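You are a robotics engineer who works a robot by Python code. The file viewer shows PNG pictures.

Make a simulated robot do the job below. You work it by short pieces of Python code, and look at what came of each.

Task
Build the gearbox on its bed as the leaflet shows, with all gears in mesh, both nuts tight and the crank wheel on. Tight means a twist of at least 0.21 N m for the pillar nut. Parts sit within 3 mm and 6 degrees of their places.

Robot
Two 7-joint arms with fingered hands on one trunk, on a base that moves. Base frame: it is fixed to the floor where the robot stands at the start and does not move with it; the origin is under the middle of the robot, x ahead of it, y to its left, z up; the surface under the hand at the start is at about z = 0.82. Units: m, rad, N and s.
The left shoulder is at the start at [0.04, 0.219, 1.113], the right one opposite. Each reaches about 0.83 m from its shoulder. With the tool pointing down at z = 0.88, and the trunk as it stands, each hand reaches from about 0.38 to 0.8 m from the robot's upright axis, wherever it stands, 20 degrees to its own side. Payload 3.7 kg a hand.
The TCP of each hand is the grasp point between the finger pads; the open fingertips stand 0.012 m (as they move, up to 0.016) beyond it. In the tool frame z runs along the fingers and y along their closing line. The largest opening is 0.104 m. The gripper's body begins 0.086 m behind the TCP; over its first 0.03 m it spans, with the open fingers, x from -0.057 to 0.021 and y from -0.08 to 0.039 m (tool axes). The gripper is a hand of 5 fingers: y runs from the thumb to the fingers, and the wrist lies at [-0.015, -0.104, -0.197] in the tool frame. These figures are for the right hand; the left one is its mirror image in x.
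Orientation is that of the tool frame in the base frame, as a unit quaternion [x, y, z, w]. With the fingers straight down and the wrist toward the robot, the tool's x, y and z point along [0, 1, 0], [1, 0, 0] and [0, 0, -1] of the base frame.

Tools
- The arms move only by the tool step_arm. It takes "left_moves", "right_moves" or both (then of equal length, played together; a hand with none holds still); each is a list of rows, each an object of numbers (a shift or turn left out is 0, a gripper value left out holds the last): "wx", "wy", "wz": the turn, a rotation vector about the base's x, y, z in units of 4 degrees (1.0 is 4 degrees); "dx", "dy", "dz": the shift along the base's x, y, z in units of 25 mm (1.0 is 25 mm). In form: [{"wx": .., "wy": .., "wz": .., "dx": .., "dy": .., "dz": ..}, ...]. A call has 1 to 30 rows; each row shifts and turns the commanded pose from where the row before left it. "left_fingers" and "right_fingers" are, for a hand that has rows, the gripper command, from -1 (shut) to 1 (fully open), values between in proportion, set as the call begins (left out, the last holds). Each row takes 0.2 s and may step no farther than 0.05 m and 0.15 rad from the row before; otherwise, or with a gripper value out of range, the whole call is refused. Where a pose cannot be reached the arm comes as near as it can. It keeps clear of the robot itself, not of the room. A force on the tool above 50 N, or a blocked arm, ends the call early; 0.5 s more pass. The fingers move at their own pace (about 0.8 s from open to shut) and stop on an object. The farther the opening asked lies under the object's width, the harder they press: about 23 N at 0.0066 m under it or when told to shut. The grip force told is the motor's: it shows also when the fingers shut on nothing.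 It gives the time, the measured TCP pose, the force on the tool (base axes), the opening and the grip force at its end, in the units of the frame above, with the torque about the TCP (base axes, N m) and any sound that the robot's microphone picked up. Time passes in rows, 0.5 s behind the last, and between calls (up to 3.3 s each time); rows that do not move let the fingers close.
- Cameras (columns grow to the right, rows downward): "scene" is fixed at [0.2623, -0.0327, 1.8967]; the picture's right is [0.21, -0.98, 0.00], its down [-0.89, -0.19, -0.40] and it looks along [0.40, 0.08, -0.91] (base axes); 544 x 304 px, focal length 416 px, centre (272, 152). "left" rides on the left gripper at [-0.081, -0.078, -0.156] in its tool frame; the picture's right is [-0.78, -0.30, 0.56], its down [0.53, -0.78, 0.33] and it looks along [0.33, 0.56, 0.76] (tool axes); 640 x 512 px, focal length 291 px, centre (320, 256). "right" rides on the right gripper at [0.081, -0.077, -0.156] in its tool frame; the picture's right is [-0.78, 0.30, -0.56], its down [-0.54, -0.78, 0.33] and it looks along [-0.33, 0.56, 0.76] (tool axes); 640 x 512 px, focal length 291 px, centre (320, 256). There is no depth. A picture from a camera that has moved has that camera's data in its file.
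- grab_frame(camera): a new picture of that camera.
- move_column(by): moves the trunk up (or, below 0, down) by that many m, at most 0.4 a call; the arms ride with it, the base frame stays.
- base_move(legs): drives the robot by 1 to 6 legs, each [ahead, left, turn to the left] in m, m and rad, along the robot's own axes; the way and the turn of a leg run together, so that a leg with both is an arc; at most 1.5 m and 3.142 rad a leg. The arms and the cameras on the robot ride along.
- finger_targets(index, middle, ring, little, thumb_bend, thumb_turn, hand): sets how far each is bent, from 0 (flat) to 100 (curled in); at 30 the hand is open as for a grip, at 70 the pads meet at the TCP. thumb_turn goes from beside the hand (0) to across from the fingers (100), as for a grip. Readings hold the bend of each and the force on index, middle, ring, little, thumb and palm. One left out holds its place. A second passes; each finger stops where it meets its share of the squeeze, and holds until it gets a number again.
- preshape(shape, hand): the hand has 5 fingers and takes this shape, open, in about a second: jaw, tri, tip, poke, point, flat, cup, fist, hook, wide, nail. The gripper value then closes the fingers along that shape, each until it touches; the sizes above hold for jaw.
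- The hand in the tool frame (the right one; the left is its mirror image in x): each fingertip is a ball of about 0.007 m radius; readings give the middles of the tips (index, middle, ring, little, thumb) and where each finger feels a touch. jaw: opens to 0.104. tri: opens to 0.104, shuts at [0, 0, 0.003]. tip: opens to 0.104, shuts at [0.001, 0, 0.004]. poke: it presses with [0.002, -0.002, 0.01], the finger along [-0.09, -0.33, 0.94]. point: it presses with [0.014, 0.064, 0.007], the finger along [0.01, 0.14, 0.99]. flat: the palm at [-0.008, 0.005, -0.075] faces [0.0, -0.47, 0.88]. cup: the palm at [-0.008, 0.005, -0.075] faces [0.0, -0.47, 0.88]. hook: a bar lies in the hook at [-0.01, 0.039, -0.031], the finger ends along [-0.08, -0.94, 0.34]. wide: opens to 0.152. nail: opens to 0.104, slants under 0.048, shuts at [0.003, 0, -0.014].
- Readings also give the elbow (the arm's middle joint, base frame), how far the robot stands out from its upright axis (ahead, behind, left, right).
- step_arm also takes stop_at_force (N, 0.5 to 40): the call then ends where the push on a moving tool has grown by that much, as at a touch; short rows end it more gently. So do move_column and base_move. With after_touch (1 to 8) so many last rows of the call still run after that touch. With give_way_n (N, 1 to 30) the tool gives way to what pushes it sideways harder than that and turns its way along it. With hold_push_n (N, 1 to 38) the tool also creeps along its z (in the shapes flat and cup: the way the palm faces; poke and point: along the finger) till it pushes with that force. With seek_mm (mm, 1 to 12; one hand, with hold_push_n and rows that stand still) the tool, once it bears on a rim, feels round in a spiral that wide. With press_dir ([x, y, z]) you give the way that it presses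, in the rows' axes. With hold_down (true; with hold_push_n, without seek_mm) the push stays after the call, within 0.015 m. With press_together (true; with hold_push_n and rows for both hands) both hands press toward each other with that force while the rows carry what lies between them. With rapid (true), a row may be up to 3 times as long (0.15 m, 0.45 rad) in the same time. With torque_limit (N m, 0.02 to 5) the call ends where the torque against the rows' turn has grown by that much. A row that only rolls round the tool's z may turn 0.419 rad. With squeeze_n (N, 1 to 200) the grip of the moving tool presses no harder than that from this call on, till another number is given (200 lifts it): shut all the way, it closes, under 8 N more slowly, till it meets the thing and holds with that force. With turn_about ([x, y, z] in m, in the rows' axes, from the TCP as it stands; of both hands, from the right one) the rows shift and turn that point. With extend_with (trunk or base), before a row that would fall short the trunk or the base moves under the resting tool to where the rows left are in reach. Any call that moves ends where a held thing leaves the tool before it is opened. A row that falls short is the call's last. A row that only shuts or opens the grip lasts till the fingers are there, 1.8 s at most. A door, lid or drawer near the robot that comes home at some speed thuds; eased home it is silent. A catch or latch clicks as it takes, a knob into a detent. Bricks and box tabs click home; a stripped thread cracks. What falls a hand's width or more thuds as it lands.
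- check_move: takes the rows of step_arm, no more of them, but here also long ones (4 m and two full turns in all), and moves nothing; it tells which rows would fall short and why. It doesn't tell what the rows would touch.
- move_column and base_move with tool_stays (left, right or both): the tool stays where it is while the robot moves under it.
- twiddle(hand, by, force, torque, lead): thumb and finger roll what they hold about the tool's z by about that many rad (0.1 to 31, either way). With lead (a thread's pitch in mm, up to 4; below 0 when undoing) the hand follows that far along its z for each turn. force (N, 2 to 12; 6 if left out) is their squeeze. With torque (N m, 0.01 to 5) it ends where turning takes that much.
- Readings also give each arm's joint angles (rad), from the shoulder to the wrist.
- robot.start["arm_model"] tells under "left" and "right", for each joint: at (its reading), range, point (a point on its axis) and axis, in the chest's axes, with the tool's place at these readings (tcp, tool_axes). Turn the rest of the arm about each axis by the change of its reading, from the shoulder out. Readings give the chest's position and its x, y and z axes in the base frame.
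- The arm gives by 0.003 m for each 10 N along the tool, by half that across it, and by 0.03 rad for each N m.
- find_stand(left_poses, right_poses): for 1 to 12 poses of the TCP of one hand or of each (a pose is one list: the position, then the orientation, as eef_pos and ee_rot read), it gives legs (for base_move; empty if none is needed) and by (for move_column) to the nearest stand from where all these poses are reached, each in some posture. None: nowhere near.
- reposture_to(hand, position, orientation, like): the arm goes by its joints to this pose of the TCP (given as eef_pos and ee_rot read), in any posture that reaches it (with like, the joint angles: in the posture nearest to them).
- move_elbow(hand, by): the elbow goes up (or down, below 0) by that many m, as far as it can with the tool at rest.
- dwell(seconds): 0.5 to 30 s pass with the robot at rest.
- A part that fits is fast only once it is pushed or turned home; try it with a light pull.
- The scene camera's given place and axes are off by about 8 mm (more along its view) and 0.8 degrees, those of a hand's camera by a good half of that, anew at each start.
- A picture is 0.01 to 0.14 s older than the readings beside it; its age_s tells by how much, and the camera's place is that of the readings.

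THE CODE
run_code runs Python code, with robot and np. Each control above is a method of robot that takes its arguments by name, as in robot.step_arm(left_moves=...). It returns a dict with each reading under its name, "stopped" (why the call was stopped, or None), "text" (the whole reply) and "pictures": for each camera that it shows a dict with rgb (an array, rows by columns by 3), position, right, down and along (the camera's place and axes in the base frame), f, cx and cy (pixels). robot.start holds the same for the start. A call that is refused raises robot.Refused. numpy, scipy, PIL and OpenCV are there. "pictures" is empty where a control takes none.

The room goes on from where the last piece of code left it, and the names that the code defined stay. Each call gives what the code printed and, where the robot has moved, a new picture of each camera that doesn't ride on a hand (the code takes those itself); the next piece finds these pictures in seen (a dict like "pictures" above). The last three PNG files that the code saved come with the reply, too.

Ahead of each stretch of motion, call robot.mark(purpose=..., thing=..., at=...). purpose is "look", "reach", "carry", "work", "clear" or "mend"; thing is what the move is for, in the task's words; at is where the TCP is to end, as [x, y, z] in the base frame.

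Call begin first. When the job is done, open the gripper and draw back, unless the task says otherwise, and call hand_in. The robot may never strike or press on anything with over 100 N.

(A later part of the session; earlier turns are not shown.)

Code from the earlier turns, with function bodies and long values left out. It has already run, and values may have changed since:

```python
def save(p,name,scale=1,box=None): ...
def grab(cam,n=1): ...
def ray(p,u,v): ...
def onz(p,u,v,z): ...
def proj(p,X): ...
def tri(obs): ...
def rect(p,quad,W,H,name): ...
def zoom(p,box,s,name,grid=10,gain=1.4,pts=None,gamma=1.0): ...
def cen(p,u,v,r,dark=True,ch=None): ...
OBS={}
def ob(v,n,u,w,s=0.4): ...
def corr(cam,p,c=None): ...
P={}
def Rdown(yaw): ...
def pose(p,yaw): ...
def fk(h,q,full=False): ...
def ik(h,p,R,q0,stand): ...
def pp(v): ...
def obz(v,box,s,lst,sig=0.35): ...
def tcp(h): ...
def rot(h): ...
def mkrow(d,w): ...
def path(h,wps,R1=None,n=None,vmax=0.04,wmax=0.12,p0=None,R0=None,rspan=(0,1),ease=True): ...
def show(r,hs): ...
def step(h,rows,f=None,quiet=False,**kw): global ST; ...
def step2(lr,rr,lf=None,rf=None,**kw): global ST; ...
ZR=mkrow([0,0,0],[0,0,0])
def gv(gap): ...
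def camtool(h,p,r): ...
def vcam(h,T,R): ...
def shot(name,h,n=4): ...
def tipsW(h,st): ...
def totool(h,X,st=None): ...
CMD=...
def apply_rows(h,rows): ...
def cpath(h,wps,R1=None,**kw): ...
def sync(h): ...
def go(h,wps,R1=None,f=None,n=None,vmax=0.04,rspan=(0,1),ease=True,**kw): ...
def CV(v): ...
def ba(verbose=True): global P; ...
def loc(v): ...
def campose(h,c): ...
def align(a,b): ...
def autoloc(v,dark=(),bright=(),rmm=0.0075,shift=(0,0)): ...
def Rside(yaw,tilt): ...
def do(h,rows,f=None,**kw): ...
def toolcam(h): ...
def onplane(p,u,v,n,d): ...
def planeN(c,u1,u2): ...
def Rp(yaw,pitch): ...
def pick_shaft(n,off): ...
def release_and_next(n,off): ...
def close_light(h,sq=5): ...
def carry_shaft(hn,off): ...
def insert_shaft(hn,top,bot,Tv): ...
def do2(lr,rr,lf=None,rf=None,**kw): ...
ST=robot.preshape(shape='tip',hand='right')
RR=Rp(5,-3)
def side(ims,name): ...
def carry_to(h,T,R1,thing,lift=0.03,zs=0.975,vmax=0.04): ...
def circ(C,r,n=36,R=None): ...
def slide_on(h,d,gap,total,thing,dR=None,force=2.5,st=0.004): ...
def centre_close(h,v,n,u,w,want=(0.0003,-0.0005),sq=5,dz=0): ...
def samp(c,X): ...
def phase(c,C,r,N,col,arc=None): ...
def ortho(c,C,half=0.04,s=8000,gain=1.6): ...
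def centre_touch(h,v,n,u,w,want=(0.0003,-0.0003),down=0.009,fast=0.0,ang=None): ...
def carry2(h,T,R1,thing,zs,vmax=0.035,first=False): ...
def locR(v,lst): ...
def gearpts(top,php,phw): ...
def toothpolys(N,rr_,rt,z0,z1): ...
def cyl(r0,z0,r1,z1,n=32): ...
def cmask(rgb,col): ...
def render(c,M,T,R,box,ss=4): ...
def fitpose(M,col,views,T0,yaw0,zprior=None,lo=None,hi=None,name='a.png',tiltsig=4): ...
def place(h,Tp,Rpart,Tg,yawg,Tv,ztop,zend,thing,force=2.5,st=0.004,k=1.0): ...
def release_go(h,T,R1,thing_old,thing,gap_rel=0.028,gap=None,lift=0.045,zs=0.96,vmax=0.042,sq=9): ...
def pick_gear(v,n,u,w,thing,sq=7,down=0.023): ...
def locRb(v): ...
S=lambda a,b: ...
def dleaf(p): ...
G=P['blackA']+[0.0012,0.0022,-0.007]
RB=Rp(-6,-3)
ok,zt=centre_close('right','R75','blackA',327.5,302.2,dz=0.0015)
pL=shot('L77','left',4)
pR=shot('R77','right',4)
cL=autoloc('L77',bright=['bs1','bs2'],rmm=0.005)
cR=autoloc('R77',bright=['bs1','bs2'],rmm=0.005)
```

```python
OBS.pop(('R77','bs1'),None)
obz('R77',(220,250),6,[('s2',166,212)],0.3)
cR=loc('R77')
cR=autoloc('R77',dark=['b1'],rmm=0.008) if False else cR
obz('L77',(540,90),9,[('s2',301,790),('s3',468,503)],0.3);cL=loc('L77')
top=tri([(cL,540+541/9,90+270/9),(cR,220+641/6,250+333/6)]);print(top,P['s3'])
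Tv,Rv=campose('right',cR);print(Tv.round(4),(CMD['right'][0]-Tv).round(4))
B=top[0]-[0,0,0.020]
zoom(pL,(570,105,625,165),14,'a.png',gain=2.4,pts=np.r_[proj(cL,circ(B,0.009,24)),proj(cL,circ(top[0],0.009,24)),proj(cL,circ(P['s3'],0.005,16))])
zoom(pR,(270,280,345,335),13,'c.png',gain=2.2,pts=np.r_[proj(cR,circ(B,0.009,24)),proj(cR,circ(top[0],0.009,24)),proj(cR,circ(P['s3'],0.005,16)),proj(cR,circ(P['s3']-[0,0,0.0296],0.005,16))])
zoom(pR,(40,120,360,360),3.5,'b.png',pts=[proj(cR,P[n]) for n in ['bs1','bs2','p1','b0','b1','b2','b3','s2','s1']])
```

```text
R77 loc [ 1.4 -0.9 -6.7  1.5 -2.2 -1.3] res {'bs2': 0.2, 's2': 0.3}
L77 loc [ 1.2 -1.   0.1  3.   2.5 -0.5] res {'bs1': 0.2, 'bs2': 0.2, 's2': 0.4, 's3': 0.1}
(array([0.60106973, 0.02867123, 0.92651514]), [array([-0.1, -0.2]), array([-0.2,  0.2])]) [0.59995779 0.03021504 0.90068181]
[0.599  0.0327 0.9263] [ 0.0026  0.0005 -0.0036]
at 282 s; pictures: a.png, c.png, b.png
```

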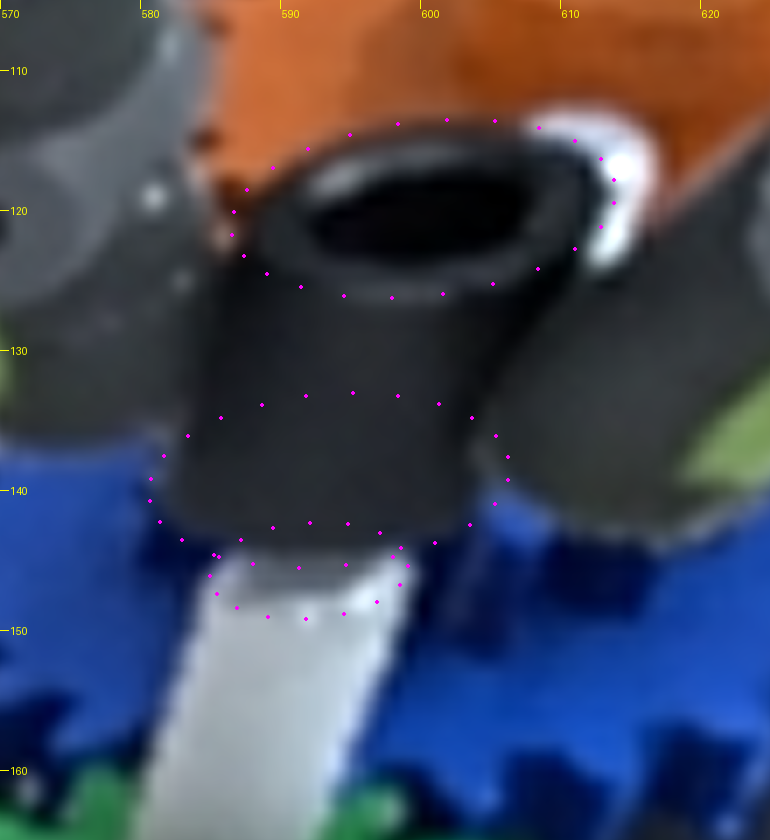

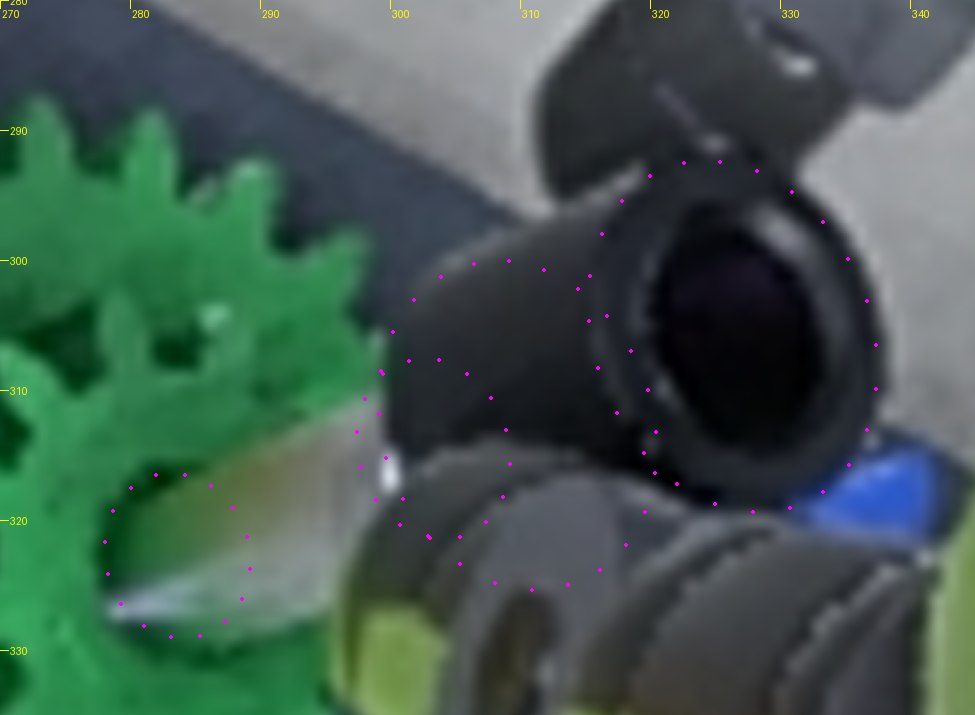

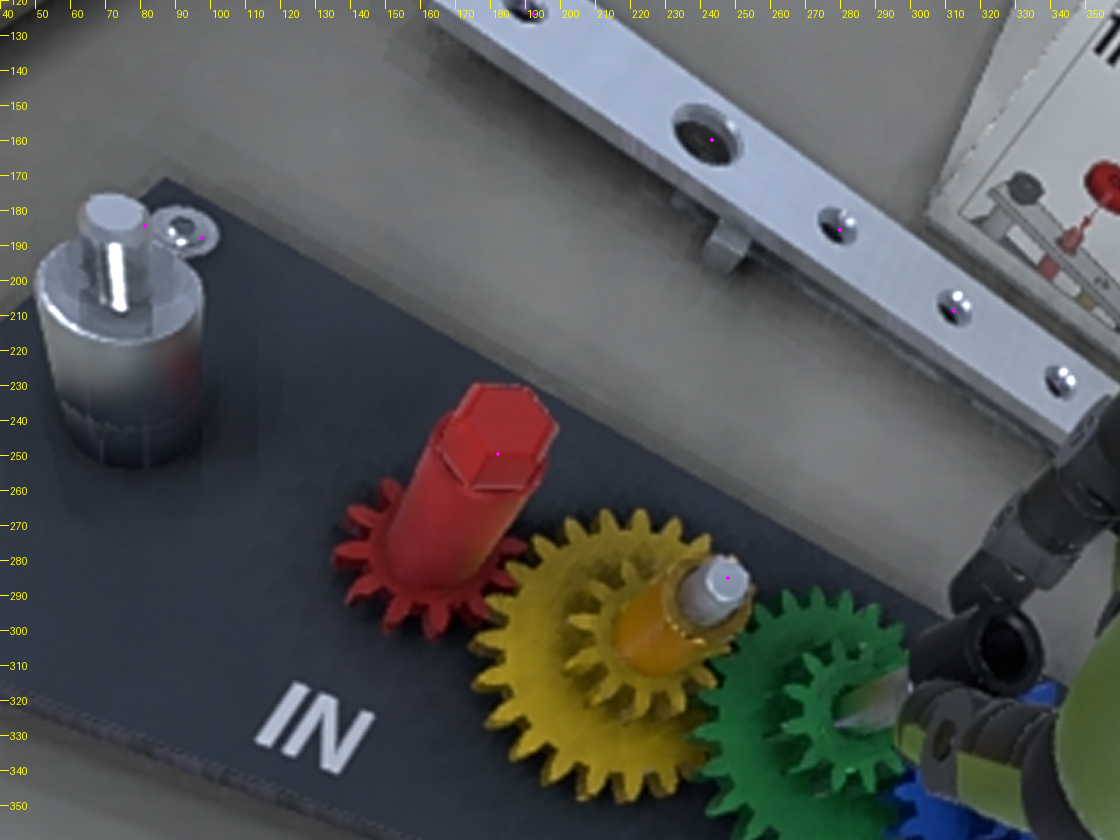

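```python
OBS.pop(('R77','bs2'),None)
obz('R77',(40,120),3.5,[('p1',114,214),('bs1',184,231),('b1',708,134),('b2',838,225),('b3',954,307)],0.45)
cR=loc('R77')
top=tri([(cL,540+541/9,90+270/9),(cR,220+641/6,250+333/6)]);print(top,P['s3'])
Tv,Rv=campose('right',cR);print(Tv.round(4),(CMD['right'][0]-Tv).round(4))
B=top[0]-[0,0,0.020]
zoom(pL,(570,105,625,165),14,'a.png',gain=2.4,pts=np.r_[proj(cL,circ(B,0.009,24)),proj(cL,circ(top[0],0.009,24)),proj(cL,circ(P['s3'],0.005,16))])
zoom(pR,(270,280,345,335),13,'c.png',gain=2.2,pts=np.r_[proj(cR,circ(B,0.009,24)),proj(cR,circ(top[0],0.009,24)),proj(cR,circ(P['s3'],0.005,16)),proj(cR,circ(P['s3']-[0,0,0.0296],0.005,16))])
```

```text
R77 loc [-0.2  0.  -0.6  3.   0.1  2.9] res {'s2': 0.3, 'p1': 0.5, 'bs1': 0.5, 'b1': 0.3, 'b2': 0.3, 'b3': 0.4}
(array([0.60029618, 0.03056213, 0.92751405]), [array([0.2, 0.3]), array([ 0.3, -0.3])]) [0.59995779 0.03021504 0.90068181]
[0.6019 0.0316 0.9209] [-0.0003  0.0017  0.0018]
at 282 s; pictures: a.png, c.png
```

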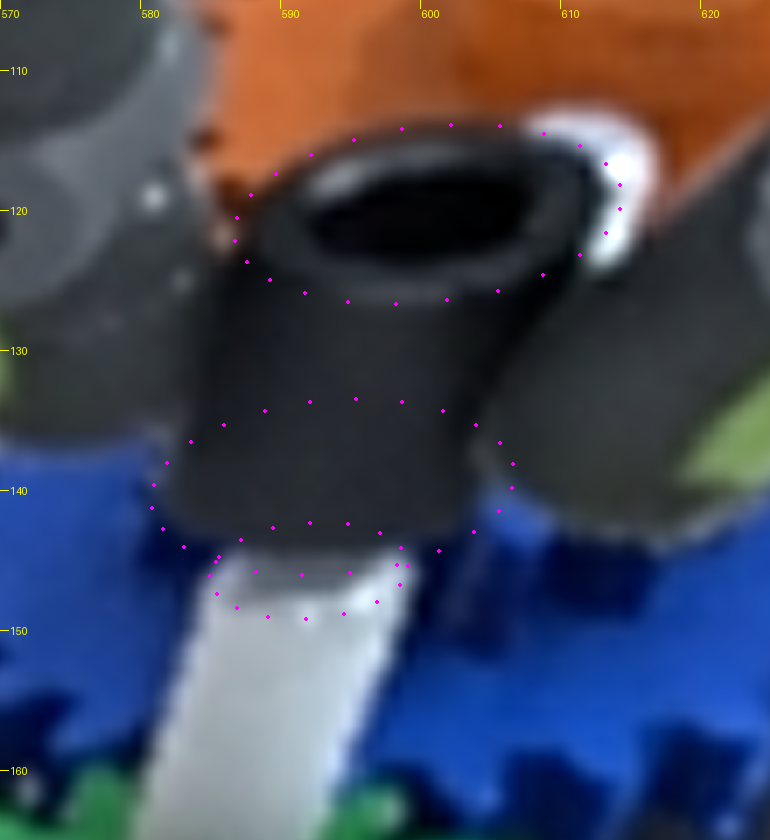

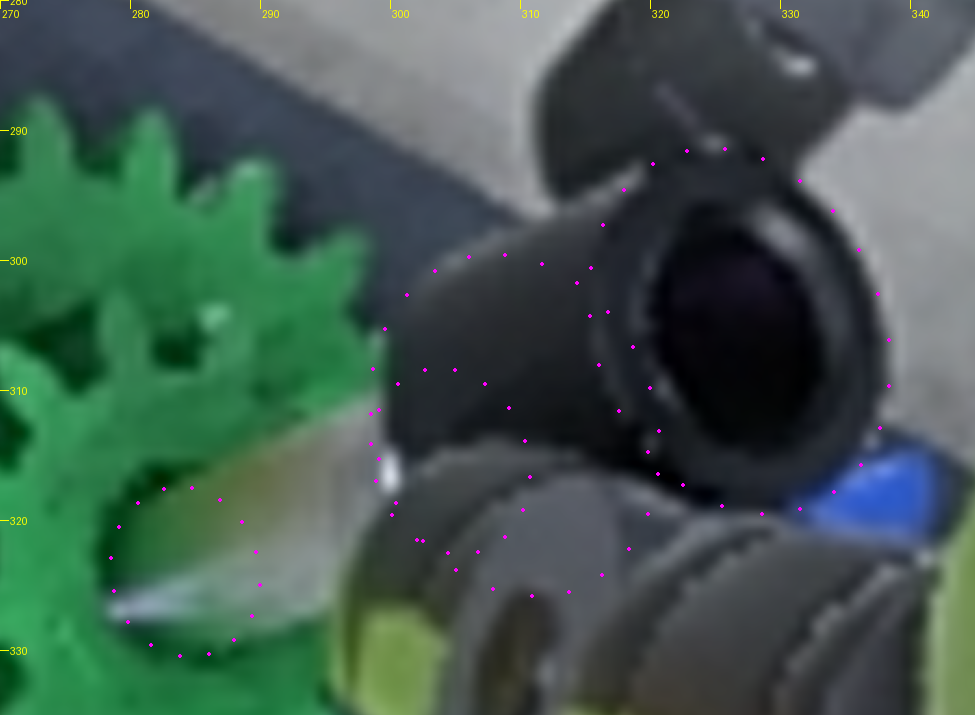

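```python
s=slide_on('right',[-0.0003,0.0],0.007,0.0362,'black spacer')
pL=shot('L78','left',3)
zoom(pL,(520,90,640,210),7,'a.png',gain=2)
```

```text
t=284.4 stopped=None
 right p=[0.6008, 0.0318, 0.8863] rpy=[-0.04 -2.84  4.87] F=[-0.1, -0.6, -0.2] T=[-0.01, -0.02, -0.04] gap=0.0101 grip=5.4 ff=[5.8, 0.0, 0.0, 0.0, 5.7, 0.0] q=[ 1.51  0.52 -1.63  2.22 -2.35  1.65 -1.41]
  >> right_touch: [[-0.0003, 0.0088, 0.004], -, -, -, [-0.0013, -0.0102, 0.0036]]
  >> right joints allow a turn about the tool's z of: [4.887, -1.222]
  err [-0.5 -1.4 -0.2]
went 0.0362 of 0.0362
at 284 s; pictures: scene, a.png
```

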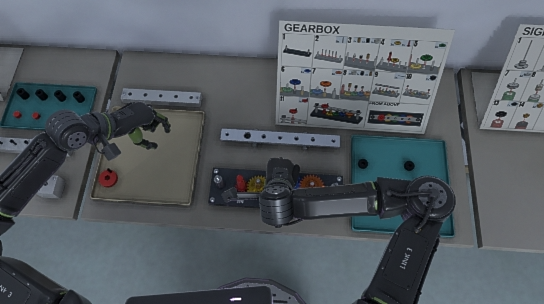

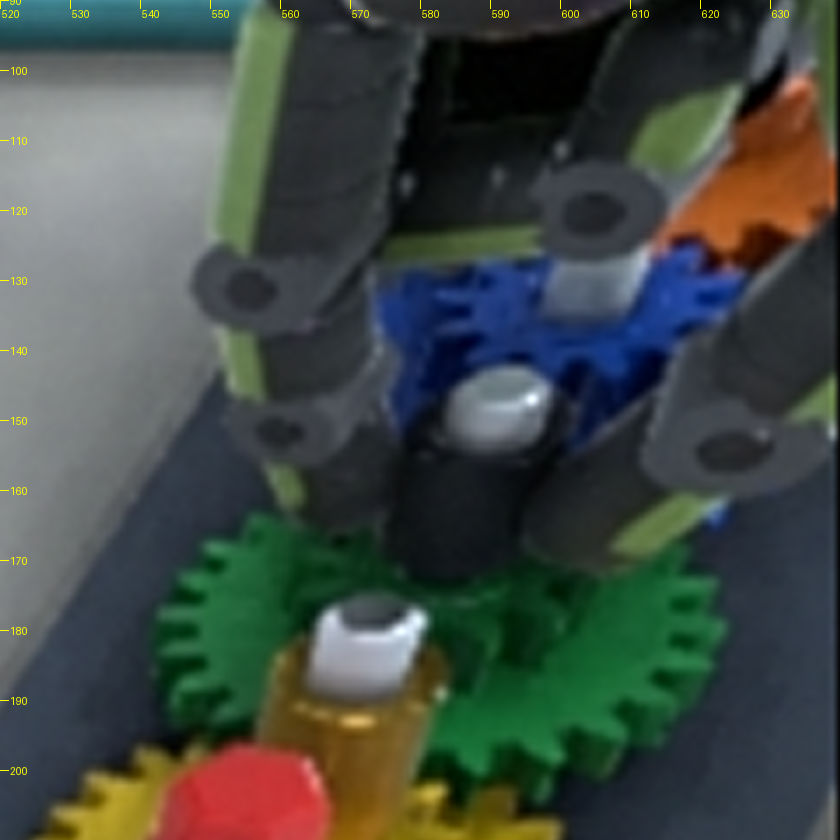

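```python
G=P['whiteB']+[0.0012,0.0018,0.0075];RB=Rp(-3,-2)
release_go('right',G,RB,'black spacer','white spacer',gap_rel=0.03,lift=0.04,zs=0.965)
pR=shot('R79','right',4);zoom(pR,(260,250,360,360),8,'b.png',gain=1.2)
```

```text
t=290.2 stopped=None
 right p=[0.6952, -0.3303, 0.8426] rpy=[ 0.22 -2.26 -2.92] F=[1.0, 0.5, -0.9] T=[-0.02, 0.02, 0.01] gap=0.0314 grip=0.1 ff=[0.1, 0.0, 0.1, 0.0, 0.0, 0.0] q=[ 1.33  1.48 -1.56  1.93 -2.2   0.85 -2.25]
  >> right joints allow a turn about the tool's z of: [5.585, -0.349]
  err [ 1.2 -1.3  1.1]
at 290 s; pictures: scene, b.png
```

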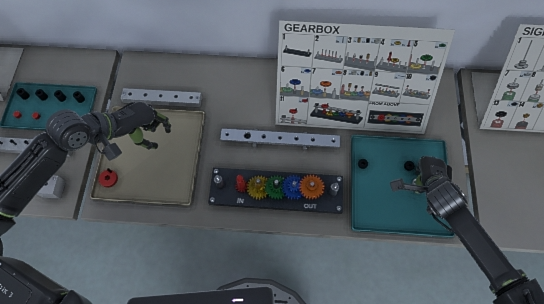

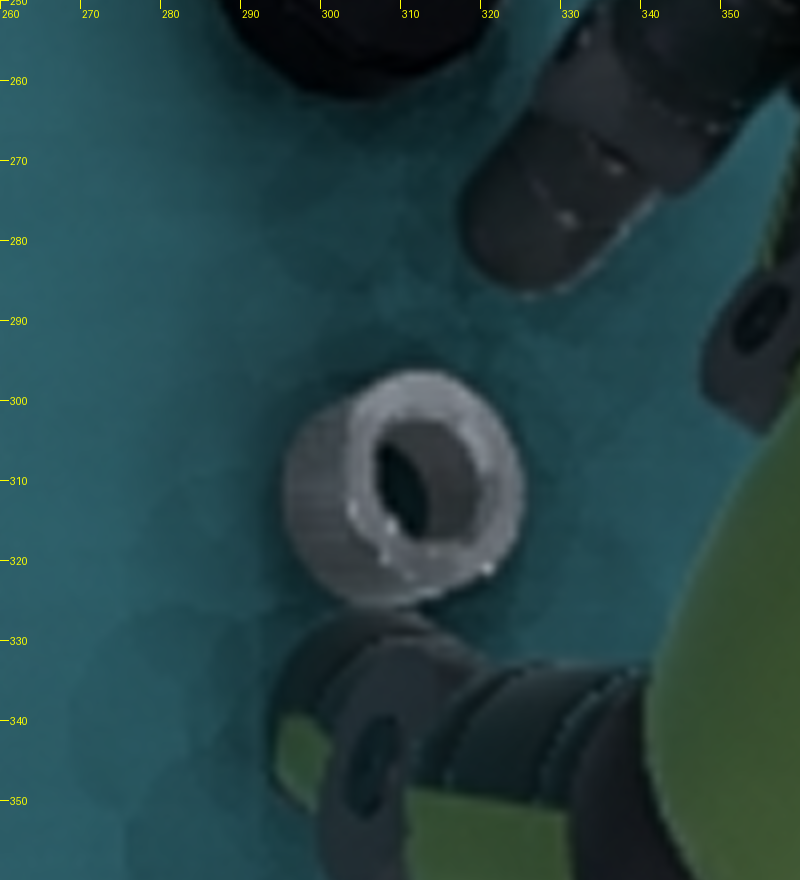

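```python
centre_touch('right','R79','whiteB',260+435/8,250+477/8,down=0.010)
pR=shot('R80','right',4);zoom(pR,(260,250,360,360),8,'b.png',gain=1.2)
```

```text
R79 loc [ 0.   0.8 -0.1 -1.4  0.  -0. ] res {'whiteB': 0.1}
top in tool [-0.0009 -0.0013  0.0082] shift [-0.0009 -0.0011  0.    ]
t=291.7 stopped=stopped in row 5 (right hand): the force on the tool changed by as much as was asked; the commanded pose now lies on the row's line, as far along as the tool got
 right p=[0.693, -0.3307, 0.8363] rpy=[ 0.13 -2.02 -2.84] F=[-0.1, 0.6, 1.4] T=[0.04, -0.01, 0.0] gap=0.0314 grip=0.1 ff=[0.0, 0.0, 0.0, 0.0, 0.7, 0.1] q=[ 1.31  1.48 -1.57  1.93 -2.22  0.84 -2.24]
  >> right_touch: [-, -, -, -, [0.0027, -0.026, 0.0117]]
  >> right joints allow a turn about the tool's z of: [5.585, -0.349]
  >> stopped in row 5 (right hand): the force on the tool changed by as much as was asked; the commanded pose now lies on the row's line, as far along as the tool got
  err [-0.1 -0.6  0. ]
at 292 s; pictures: scene, b.png
```

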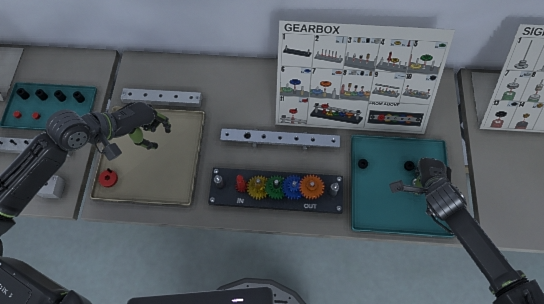

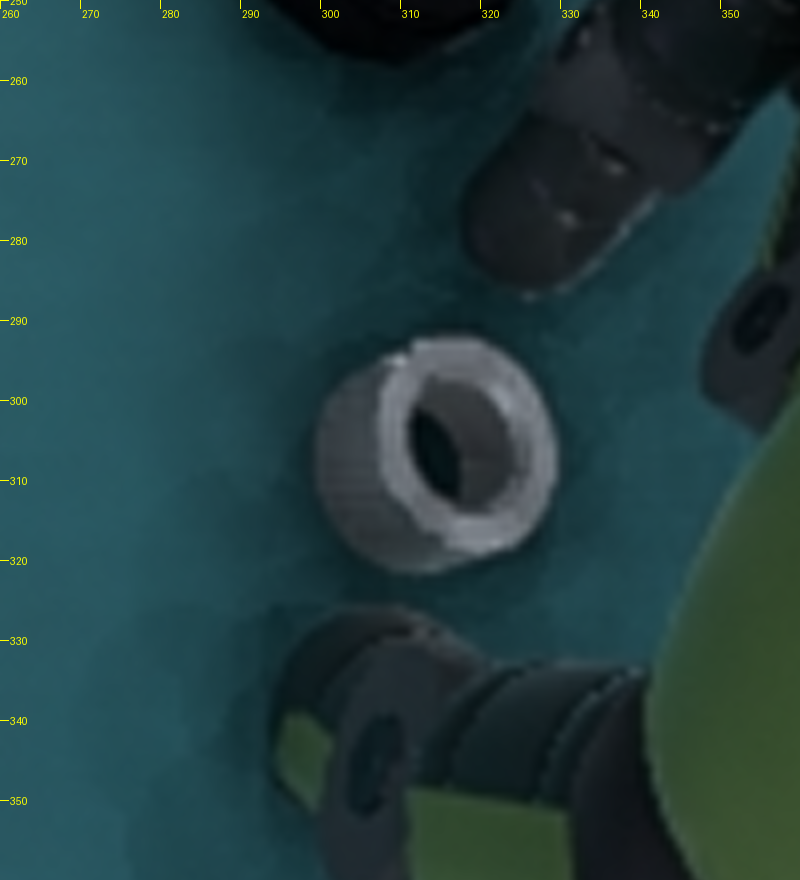

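```python
tcR=toolcam('right');print([onz(tcR,260+469/8,250+443/8,z).round(4).tolist() for z in (0.001,0.002,0.003)])
do('right',[mkrow([0,0,-0.0013],[0,0,0])]+[ZR]*5,-1,squeeze_n=5)
print(ST['right_fingertips'])
pR=shot('R81','right',3);zoom(pR,(260,250,360,360),8,'b.png',gain=1.2)
```

```text
[[0.0009, -0.0006, 0.001], [0.0003, -0.0001, 0.002], [-0.0002, 0.0004, 0.003]]
t=293.4 stopped=None
 right p=[0.693, -0.3308, 0.8375] rpy=[ 0.13 -2.02 -2.84] F=[1.0, 0.0, 2.7] T=[0.01, 0.02, 0.0] gap=0.0132 grip=5.4 ff=[4.8, 0.0, 0.0, 0.0, 7.5, 0.0] q=[ 1.31  1.48 -1.57  1.93 -2.22  0.84 -2.24]
  >> left_mean force: [0.15, -0.09, -0.08]
  >> right_mean force: [-0.81, -0.04, 2.71]
  >> right_touch: [[0.0004, 0.0081, 0.0038], -, -, -, [0.0015, -0.0127, 0.0063]]
  >> right joints allow a turn about the tool's z of: [5.76, -0.349]
  err [-0.1 -0.7  2.5]
[[0.0011, 0.013, 0.0041], [-0.0081, -0.0034, -0.0524], [-0.0252, -0.0061, -0.0607], [-0.0359, -0.0064, -0.0672], [-0.0003, -0.0158, 0.0026]]
at 293 s; pictures: scene, b.png
```

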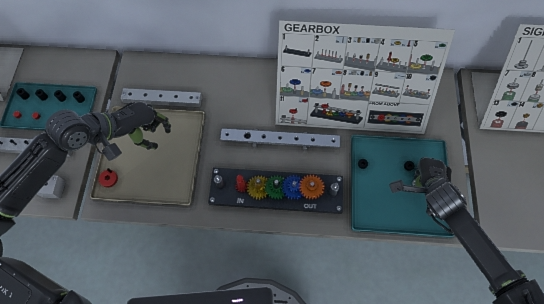

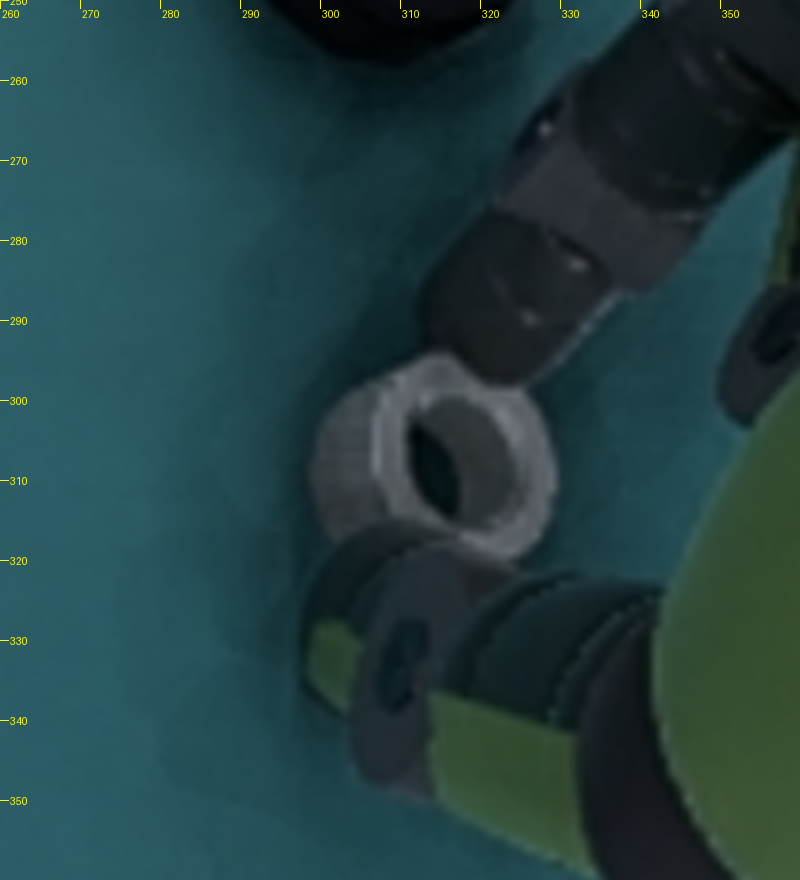

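```python
carry2('right',P['s4']+[0.0016,0.002,0.019],Rp(5,-2),'white spacer',0.965,first=True)
pL=shot('L82','left',4);pR=shot('R82','right',4)
cL=autoloc('L82',bright=['bs1','bs2'],rmm=0.005);cR=CV('R82')
zoom(pL,(560,70,640,200),8,'a.png',gain=1.4,pts=[proj(cL,P[n]) for n in ['s2','s3','s4']]);zoom(pR,(160,140,420,380),4.5,'b.png',gain=1.4,pts=[proj(cR,P[n]) for n in ['s2','s3','s4','s5','b2','b3','b4']])
```

```text
t=298.9 stopped=None
 right p=[0.6065, -0.0145, 0.9203] rpy=[ 0.16 -1.87  4.86] F=[0.3, 0.8, -0.3] T=[-0.02, -0.01, 0.01] gap=0.0117 grip=2.6 ff=[3.1, 0.0, 0.1, 0.1, 3.1, 0.0] q=[ 1.51  0.7  -1.48  2.3  -2.26  1.67 -1.55]
  >> right_touch: [[-0.0003, 0.0081, 0.0043], -, -, -, [-0.0005, -0.0093, 0.0024]]
  >> right joints allow a turn about the tool's z of: [5.061, -1.047]
  err [-0.7 -1.7  0.5]
[0.0011, 0.013, 0.0041] [-0.0003, -0.0158, 0.0026]
L82 loc [ 0.1 -0.6 -0.1  1.7  0.4 -0.7] res {'bs1': 0.1, 'bs2': 0.0}
at 299 s; pictures: scene, a.png, b.png
```

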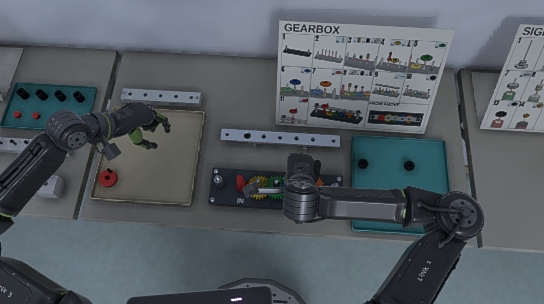

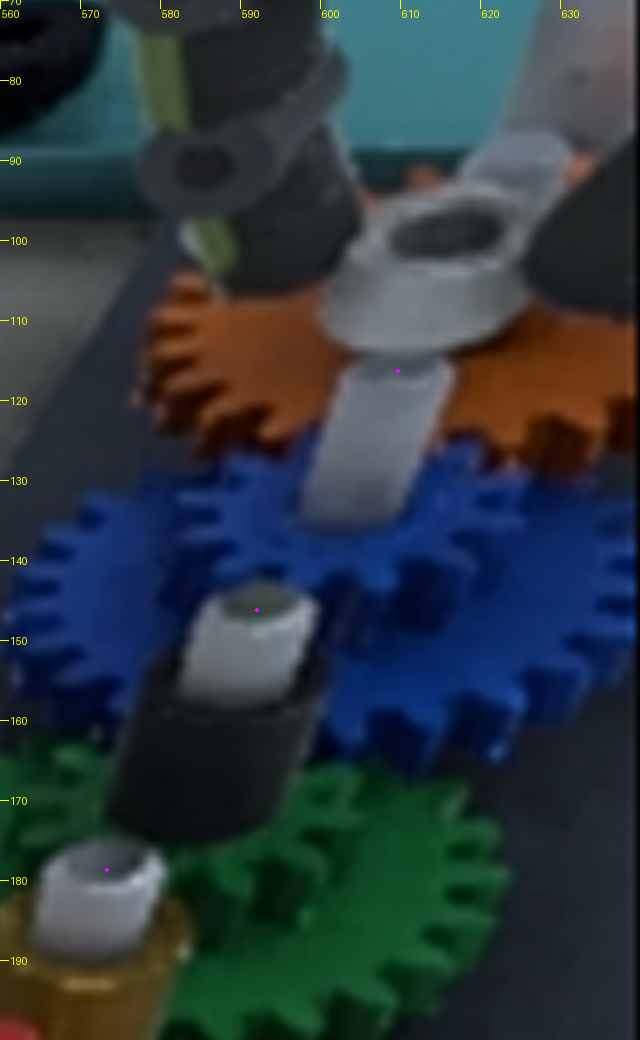

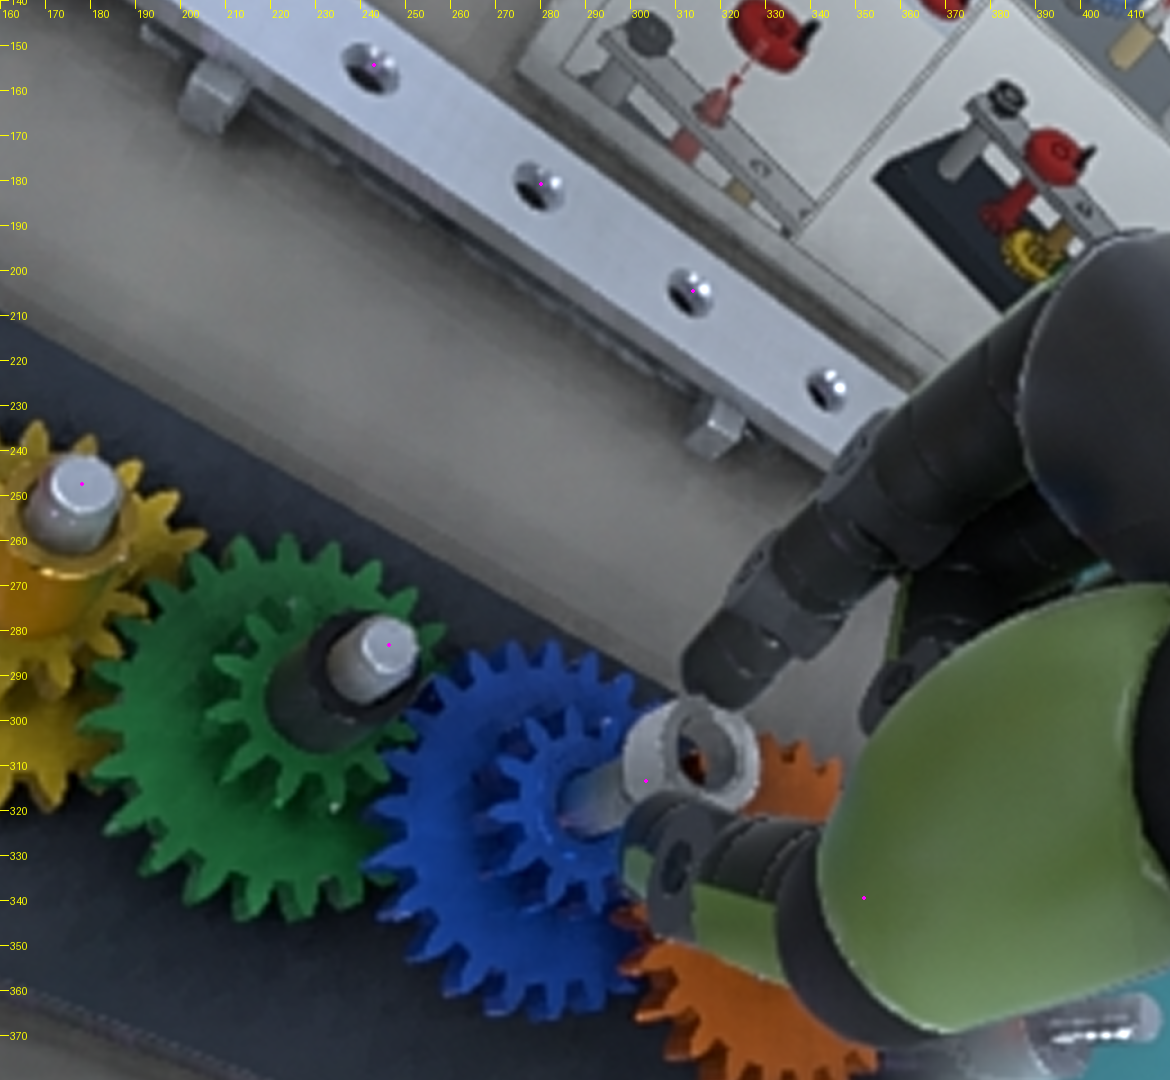

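```python
obz('R82',(160,140),4.5,[('s2',84,486),('s3',389,644),('b2',371,68),('b3',539,186),('b4',691,293),('b5',826,389)],0.4);cR=loc('R82')
obz('L82',(560,70),8,[('s2',107,862),('s3',257,602),('s4',398,364)],0.3);cL=loc('L82')
top=tri([(cL,560+447/8,70+228/8),(cR,160+711/4.5,140+755/4.5)]);print(top,P['s4'])
Tv,Rv=campose('right',cR);print(Tv.round(4),(CMD['right'][0]-Tv).round(4))
B=top[0]-[0,0,0.010]
zoom(pL,(590,85,640,135),15,'a.png',gain=1.6,pts=np.r_[proj(cL,circ(B,0.009,24)),proj(cL,circ(top[0],0.009,24)),proj(cL,circ(P['s4'],0.005,16))])
zoom(pR,(275,285,340,335),13,'c.png',gain=1.5,pts=np.r_[proj(cR,circ(B,0.009,24)),proj(cR,circ(top[0],0.009,24)),proj(cR,circ(P['s4']-[0,0,0.0196],0.005,16))])
```

```text
R82 loc [-0.1  0.  -1.1  0.4  1.8  1.8] res {'s2': 0.2, 's3': 0.2, 'b2': 0.3, 'b3': 0.1, 'b4': 0.2, 'b5': 0.2}
L82 loc [ 0.8 -0.6  0.7  1.5  0.3  0.8] res {'bs1': 0.3, 'bs2': 0.2, 's2': 0.3, 's3': 0.2, 's4': 0.1}
(array([ 0.60598265, -0.0154544 ,  0.91784392]), [array([-0.2, -0.2]), array([-0.2,  0.2])]) [ 0.60560356 -0.01482621  0.90080634]
[ 0.6065 -0.0145  0.9223] [ 0.0007  0.0016 -0.0025]
at 299 s; pictures: a.png, c.png
```

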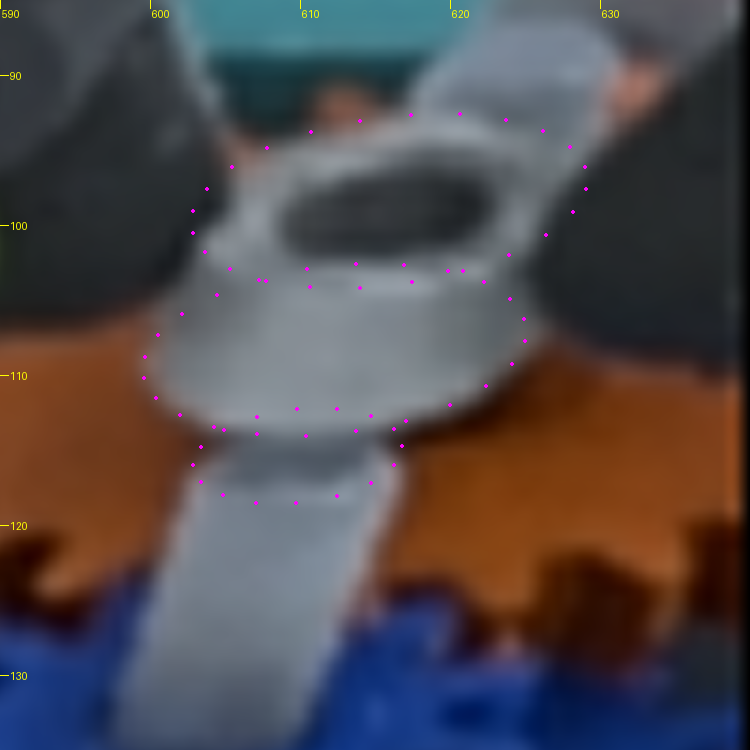

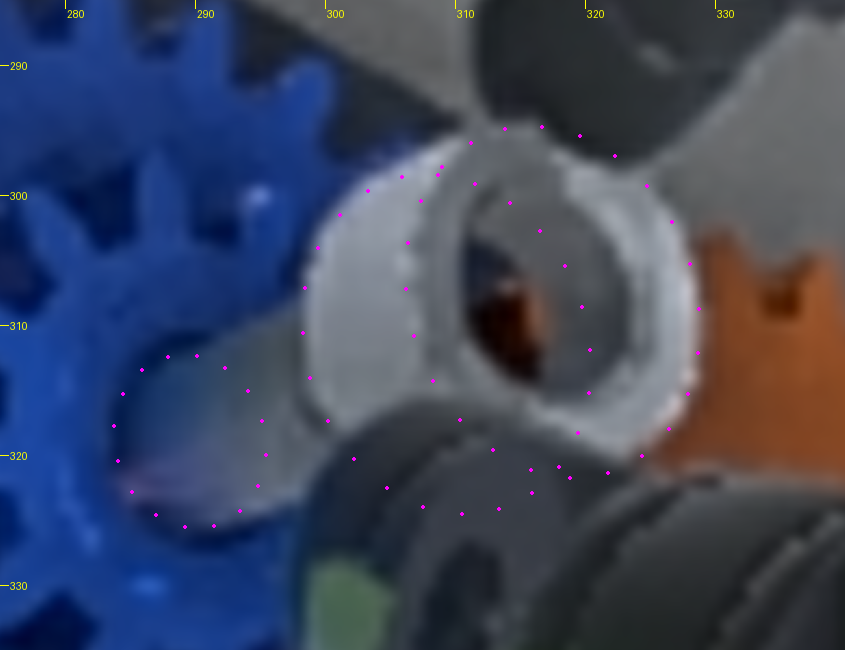

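```python
s=slide_on('right',[-0.0004,0.0006],0.007,0.0262,'white spacer',st=0.003)
pL=shot('L83','left',3)
zoom(pL,(520,70,640,200),7,'a.png',gain=1.6)
```

```text
t=301.3 stopped=None
 right p=[0.607, -0.0148, 0.8935] rpy=[ 0.16 -1.87  4.86] F=[-0.5, 0.0, -0.1] T=[0.01, -0.06, 0.02] gap=0.0121 grip=3.2 ff=[3.2, 0.0, 0.0, 0.0, 3.1, 0.0] q=[ 1.46  0.7  -1.54  2.3  -2.34  1.64 -1.53]
  >> right_touch: [[-0.0002, 0.0076, 0.0033], -, -, -, [-0.0008, -0.0104, 0.0031]]
  >> right joints allow a turn about the tool's z of: [4.887, -1.047]
  err [ 0.2 -2.6 -0.1]
went 0.0262 of 0.0262
at 301 s; pictures: scene, a.png
```

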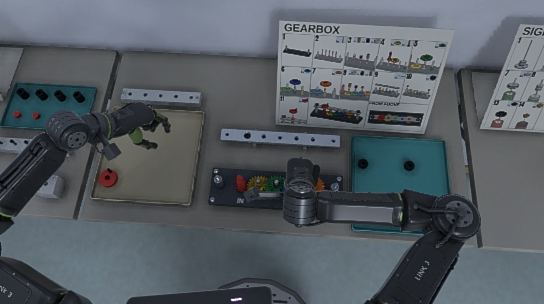

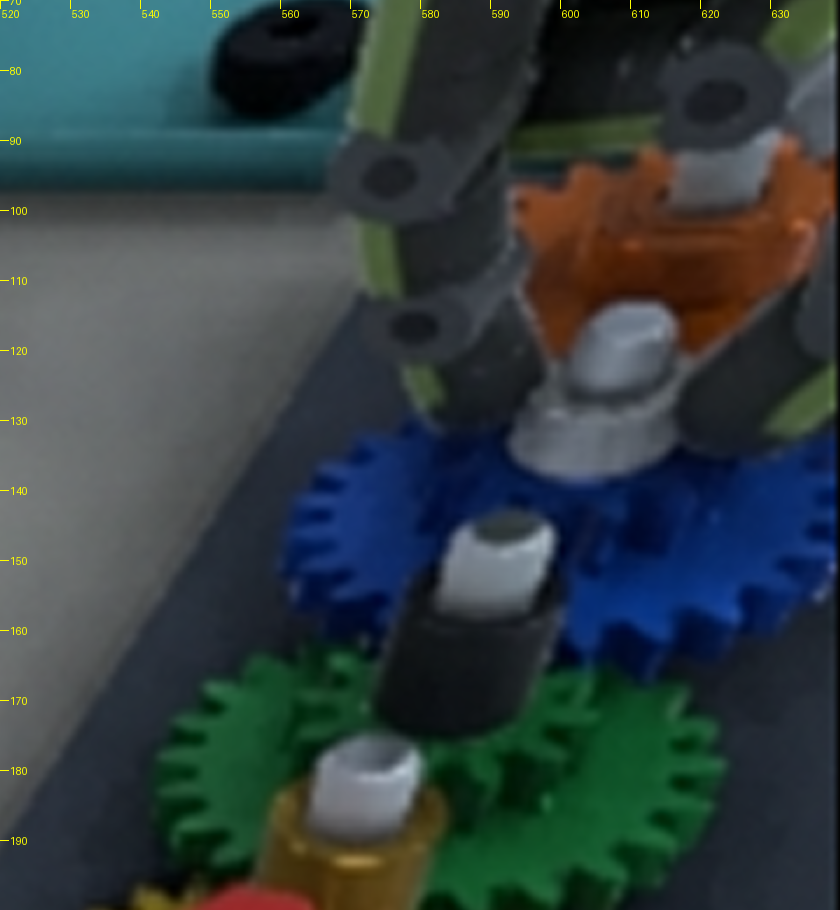

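```python
RLB=Rp(7.3,-1.2);RRB=Rp(7.3,-1.8)
GL=P['b0']+[0.0018,0.0012,0.0005];GR=P['b6']+[0.0012,0.0015,0.0]
print(P['b0'],P['b6'])
cl=CMD['left'][0].copy();cr=CMD['right'][0].copy()
n=13
rr=cpath('right',[cr+[0,0,0.03]],n=2,ease=False)+path('right',[cr+[0.03,-0.015,0.05],np.array([0.71,-0.075,0.93]),GR+[-0.004,0,0.04],GR+[0,0,0.018],GR],RRB,p0=cr+[0,0,0.03],R0=CMD['right'][1],n=n-2,rspan=(0.1,0.7))
lr=cpath('left',[np.array([0.69,0.24,0.94]),GL+[-0.002,0.002,0.045],GL+[0,0,0.018],GL],RLB,n=n,rspan=(0,0.7))
for r_ in (lr,rr): print(max(np.hypot(np.hypot(r['dx'],r['dy']),r['dz']) for r in r_)*0.025,max(np.hypot(np.hypot(r['wx'],r['wy']),r['wz']) for r in r_)*4)
print(robot.check_move(left_moves=lr,right_moves=rr)['text'][:600])
print(dleaf(GR+RRB.apply([0,0.036,0.008])),dleaf(GR+RRB.apply([0,0.052,-0.02])))
```

```text
[0.73001655 0.19556771 0.84430767] [ 0.76716901 -0.09723982  0.84425972]
0.025756778347639737 5.538496839969601
0.03091854464543924 0.4625450764399723
every row is in reach
left fingertips at the last pose, as now bent (base frame): [[0.753, 0.198, 0.842], [0.724, 0.202, 0.894], [0.719, 0.218, 0.901], [0.715, 0.229, 0.908], [0.707, 0.192, 0.842]]
right fingertips at the last pose, as now bent (base frame): [[0.781, -0.094, 0.841], [0.764, -0.105, 0.898], [0.763, -0.123, 0.905], [0.764, -0.134, 0.911], [0.752, -0.099, 0.841]]
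0.01469334834544773 0.015678553250118313
at 301 s; pictures: scene
```

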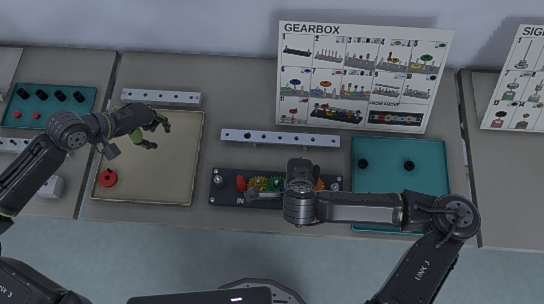

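```python
robot.mark(purpose='clear',thing='white spacer',at=(cr+[0,0,0.03]).tolist())
do('right',[ZR],gv(0.042),squeeze_n=9,quiet=True)
robot.mark(purpose='reach',thing='bridge plate',at=GR.tolist())
do2(lr,rr,gv(0.042),None)
pL=shot('L84','left',4);pR=shot('R84','right',4)
zoom(pL,(240,200,480,400),5,'a.png',gain=1.2);zoom(pR,(180,200,420,400),5,'b.png',gain=1.2)
```

```text
t=306.7 stopped=None
 left p=[0.731, 0.1945, 0.846] rpy=[ 0.37 -1.97  6.89] F=[0.1, 0.2, -0.4] T=[-0.02, 0.0, 0.01] gap=0.0383 grip=0.1 ff=[0.0, 0.0, 0.1, 0.0, 0.1, 0.0] q=[ 1.38  0.52 -1.54  1.67  0.76 -1.28  1.25]
 right p=[0.7682, -0.0963, 0.8466] rpy=[ 0.05 -1.79  7.38] F=[-0.5, -0.5, 0.3] T=[0.0, -0.02, 0.0] gap=0.0396 grip=0.1 ff=[0.0, 0.0, 0.0, 0.0, 0.0, 0.0] q=[ 1.36  0.83 -1.5   1.75 -2.31  1.13 -2.07]
  >> left joints allow a turn about the tool's z of: [2.269, -1.92]
  >> right joints allow a turn about the tool's z of: [2.443, -0.524]
  err [-0.8 -2.3  1.2] [-0.2 -0.6  2.3]
at 307 s; pictures: scene, a.png, b.png
```

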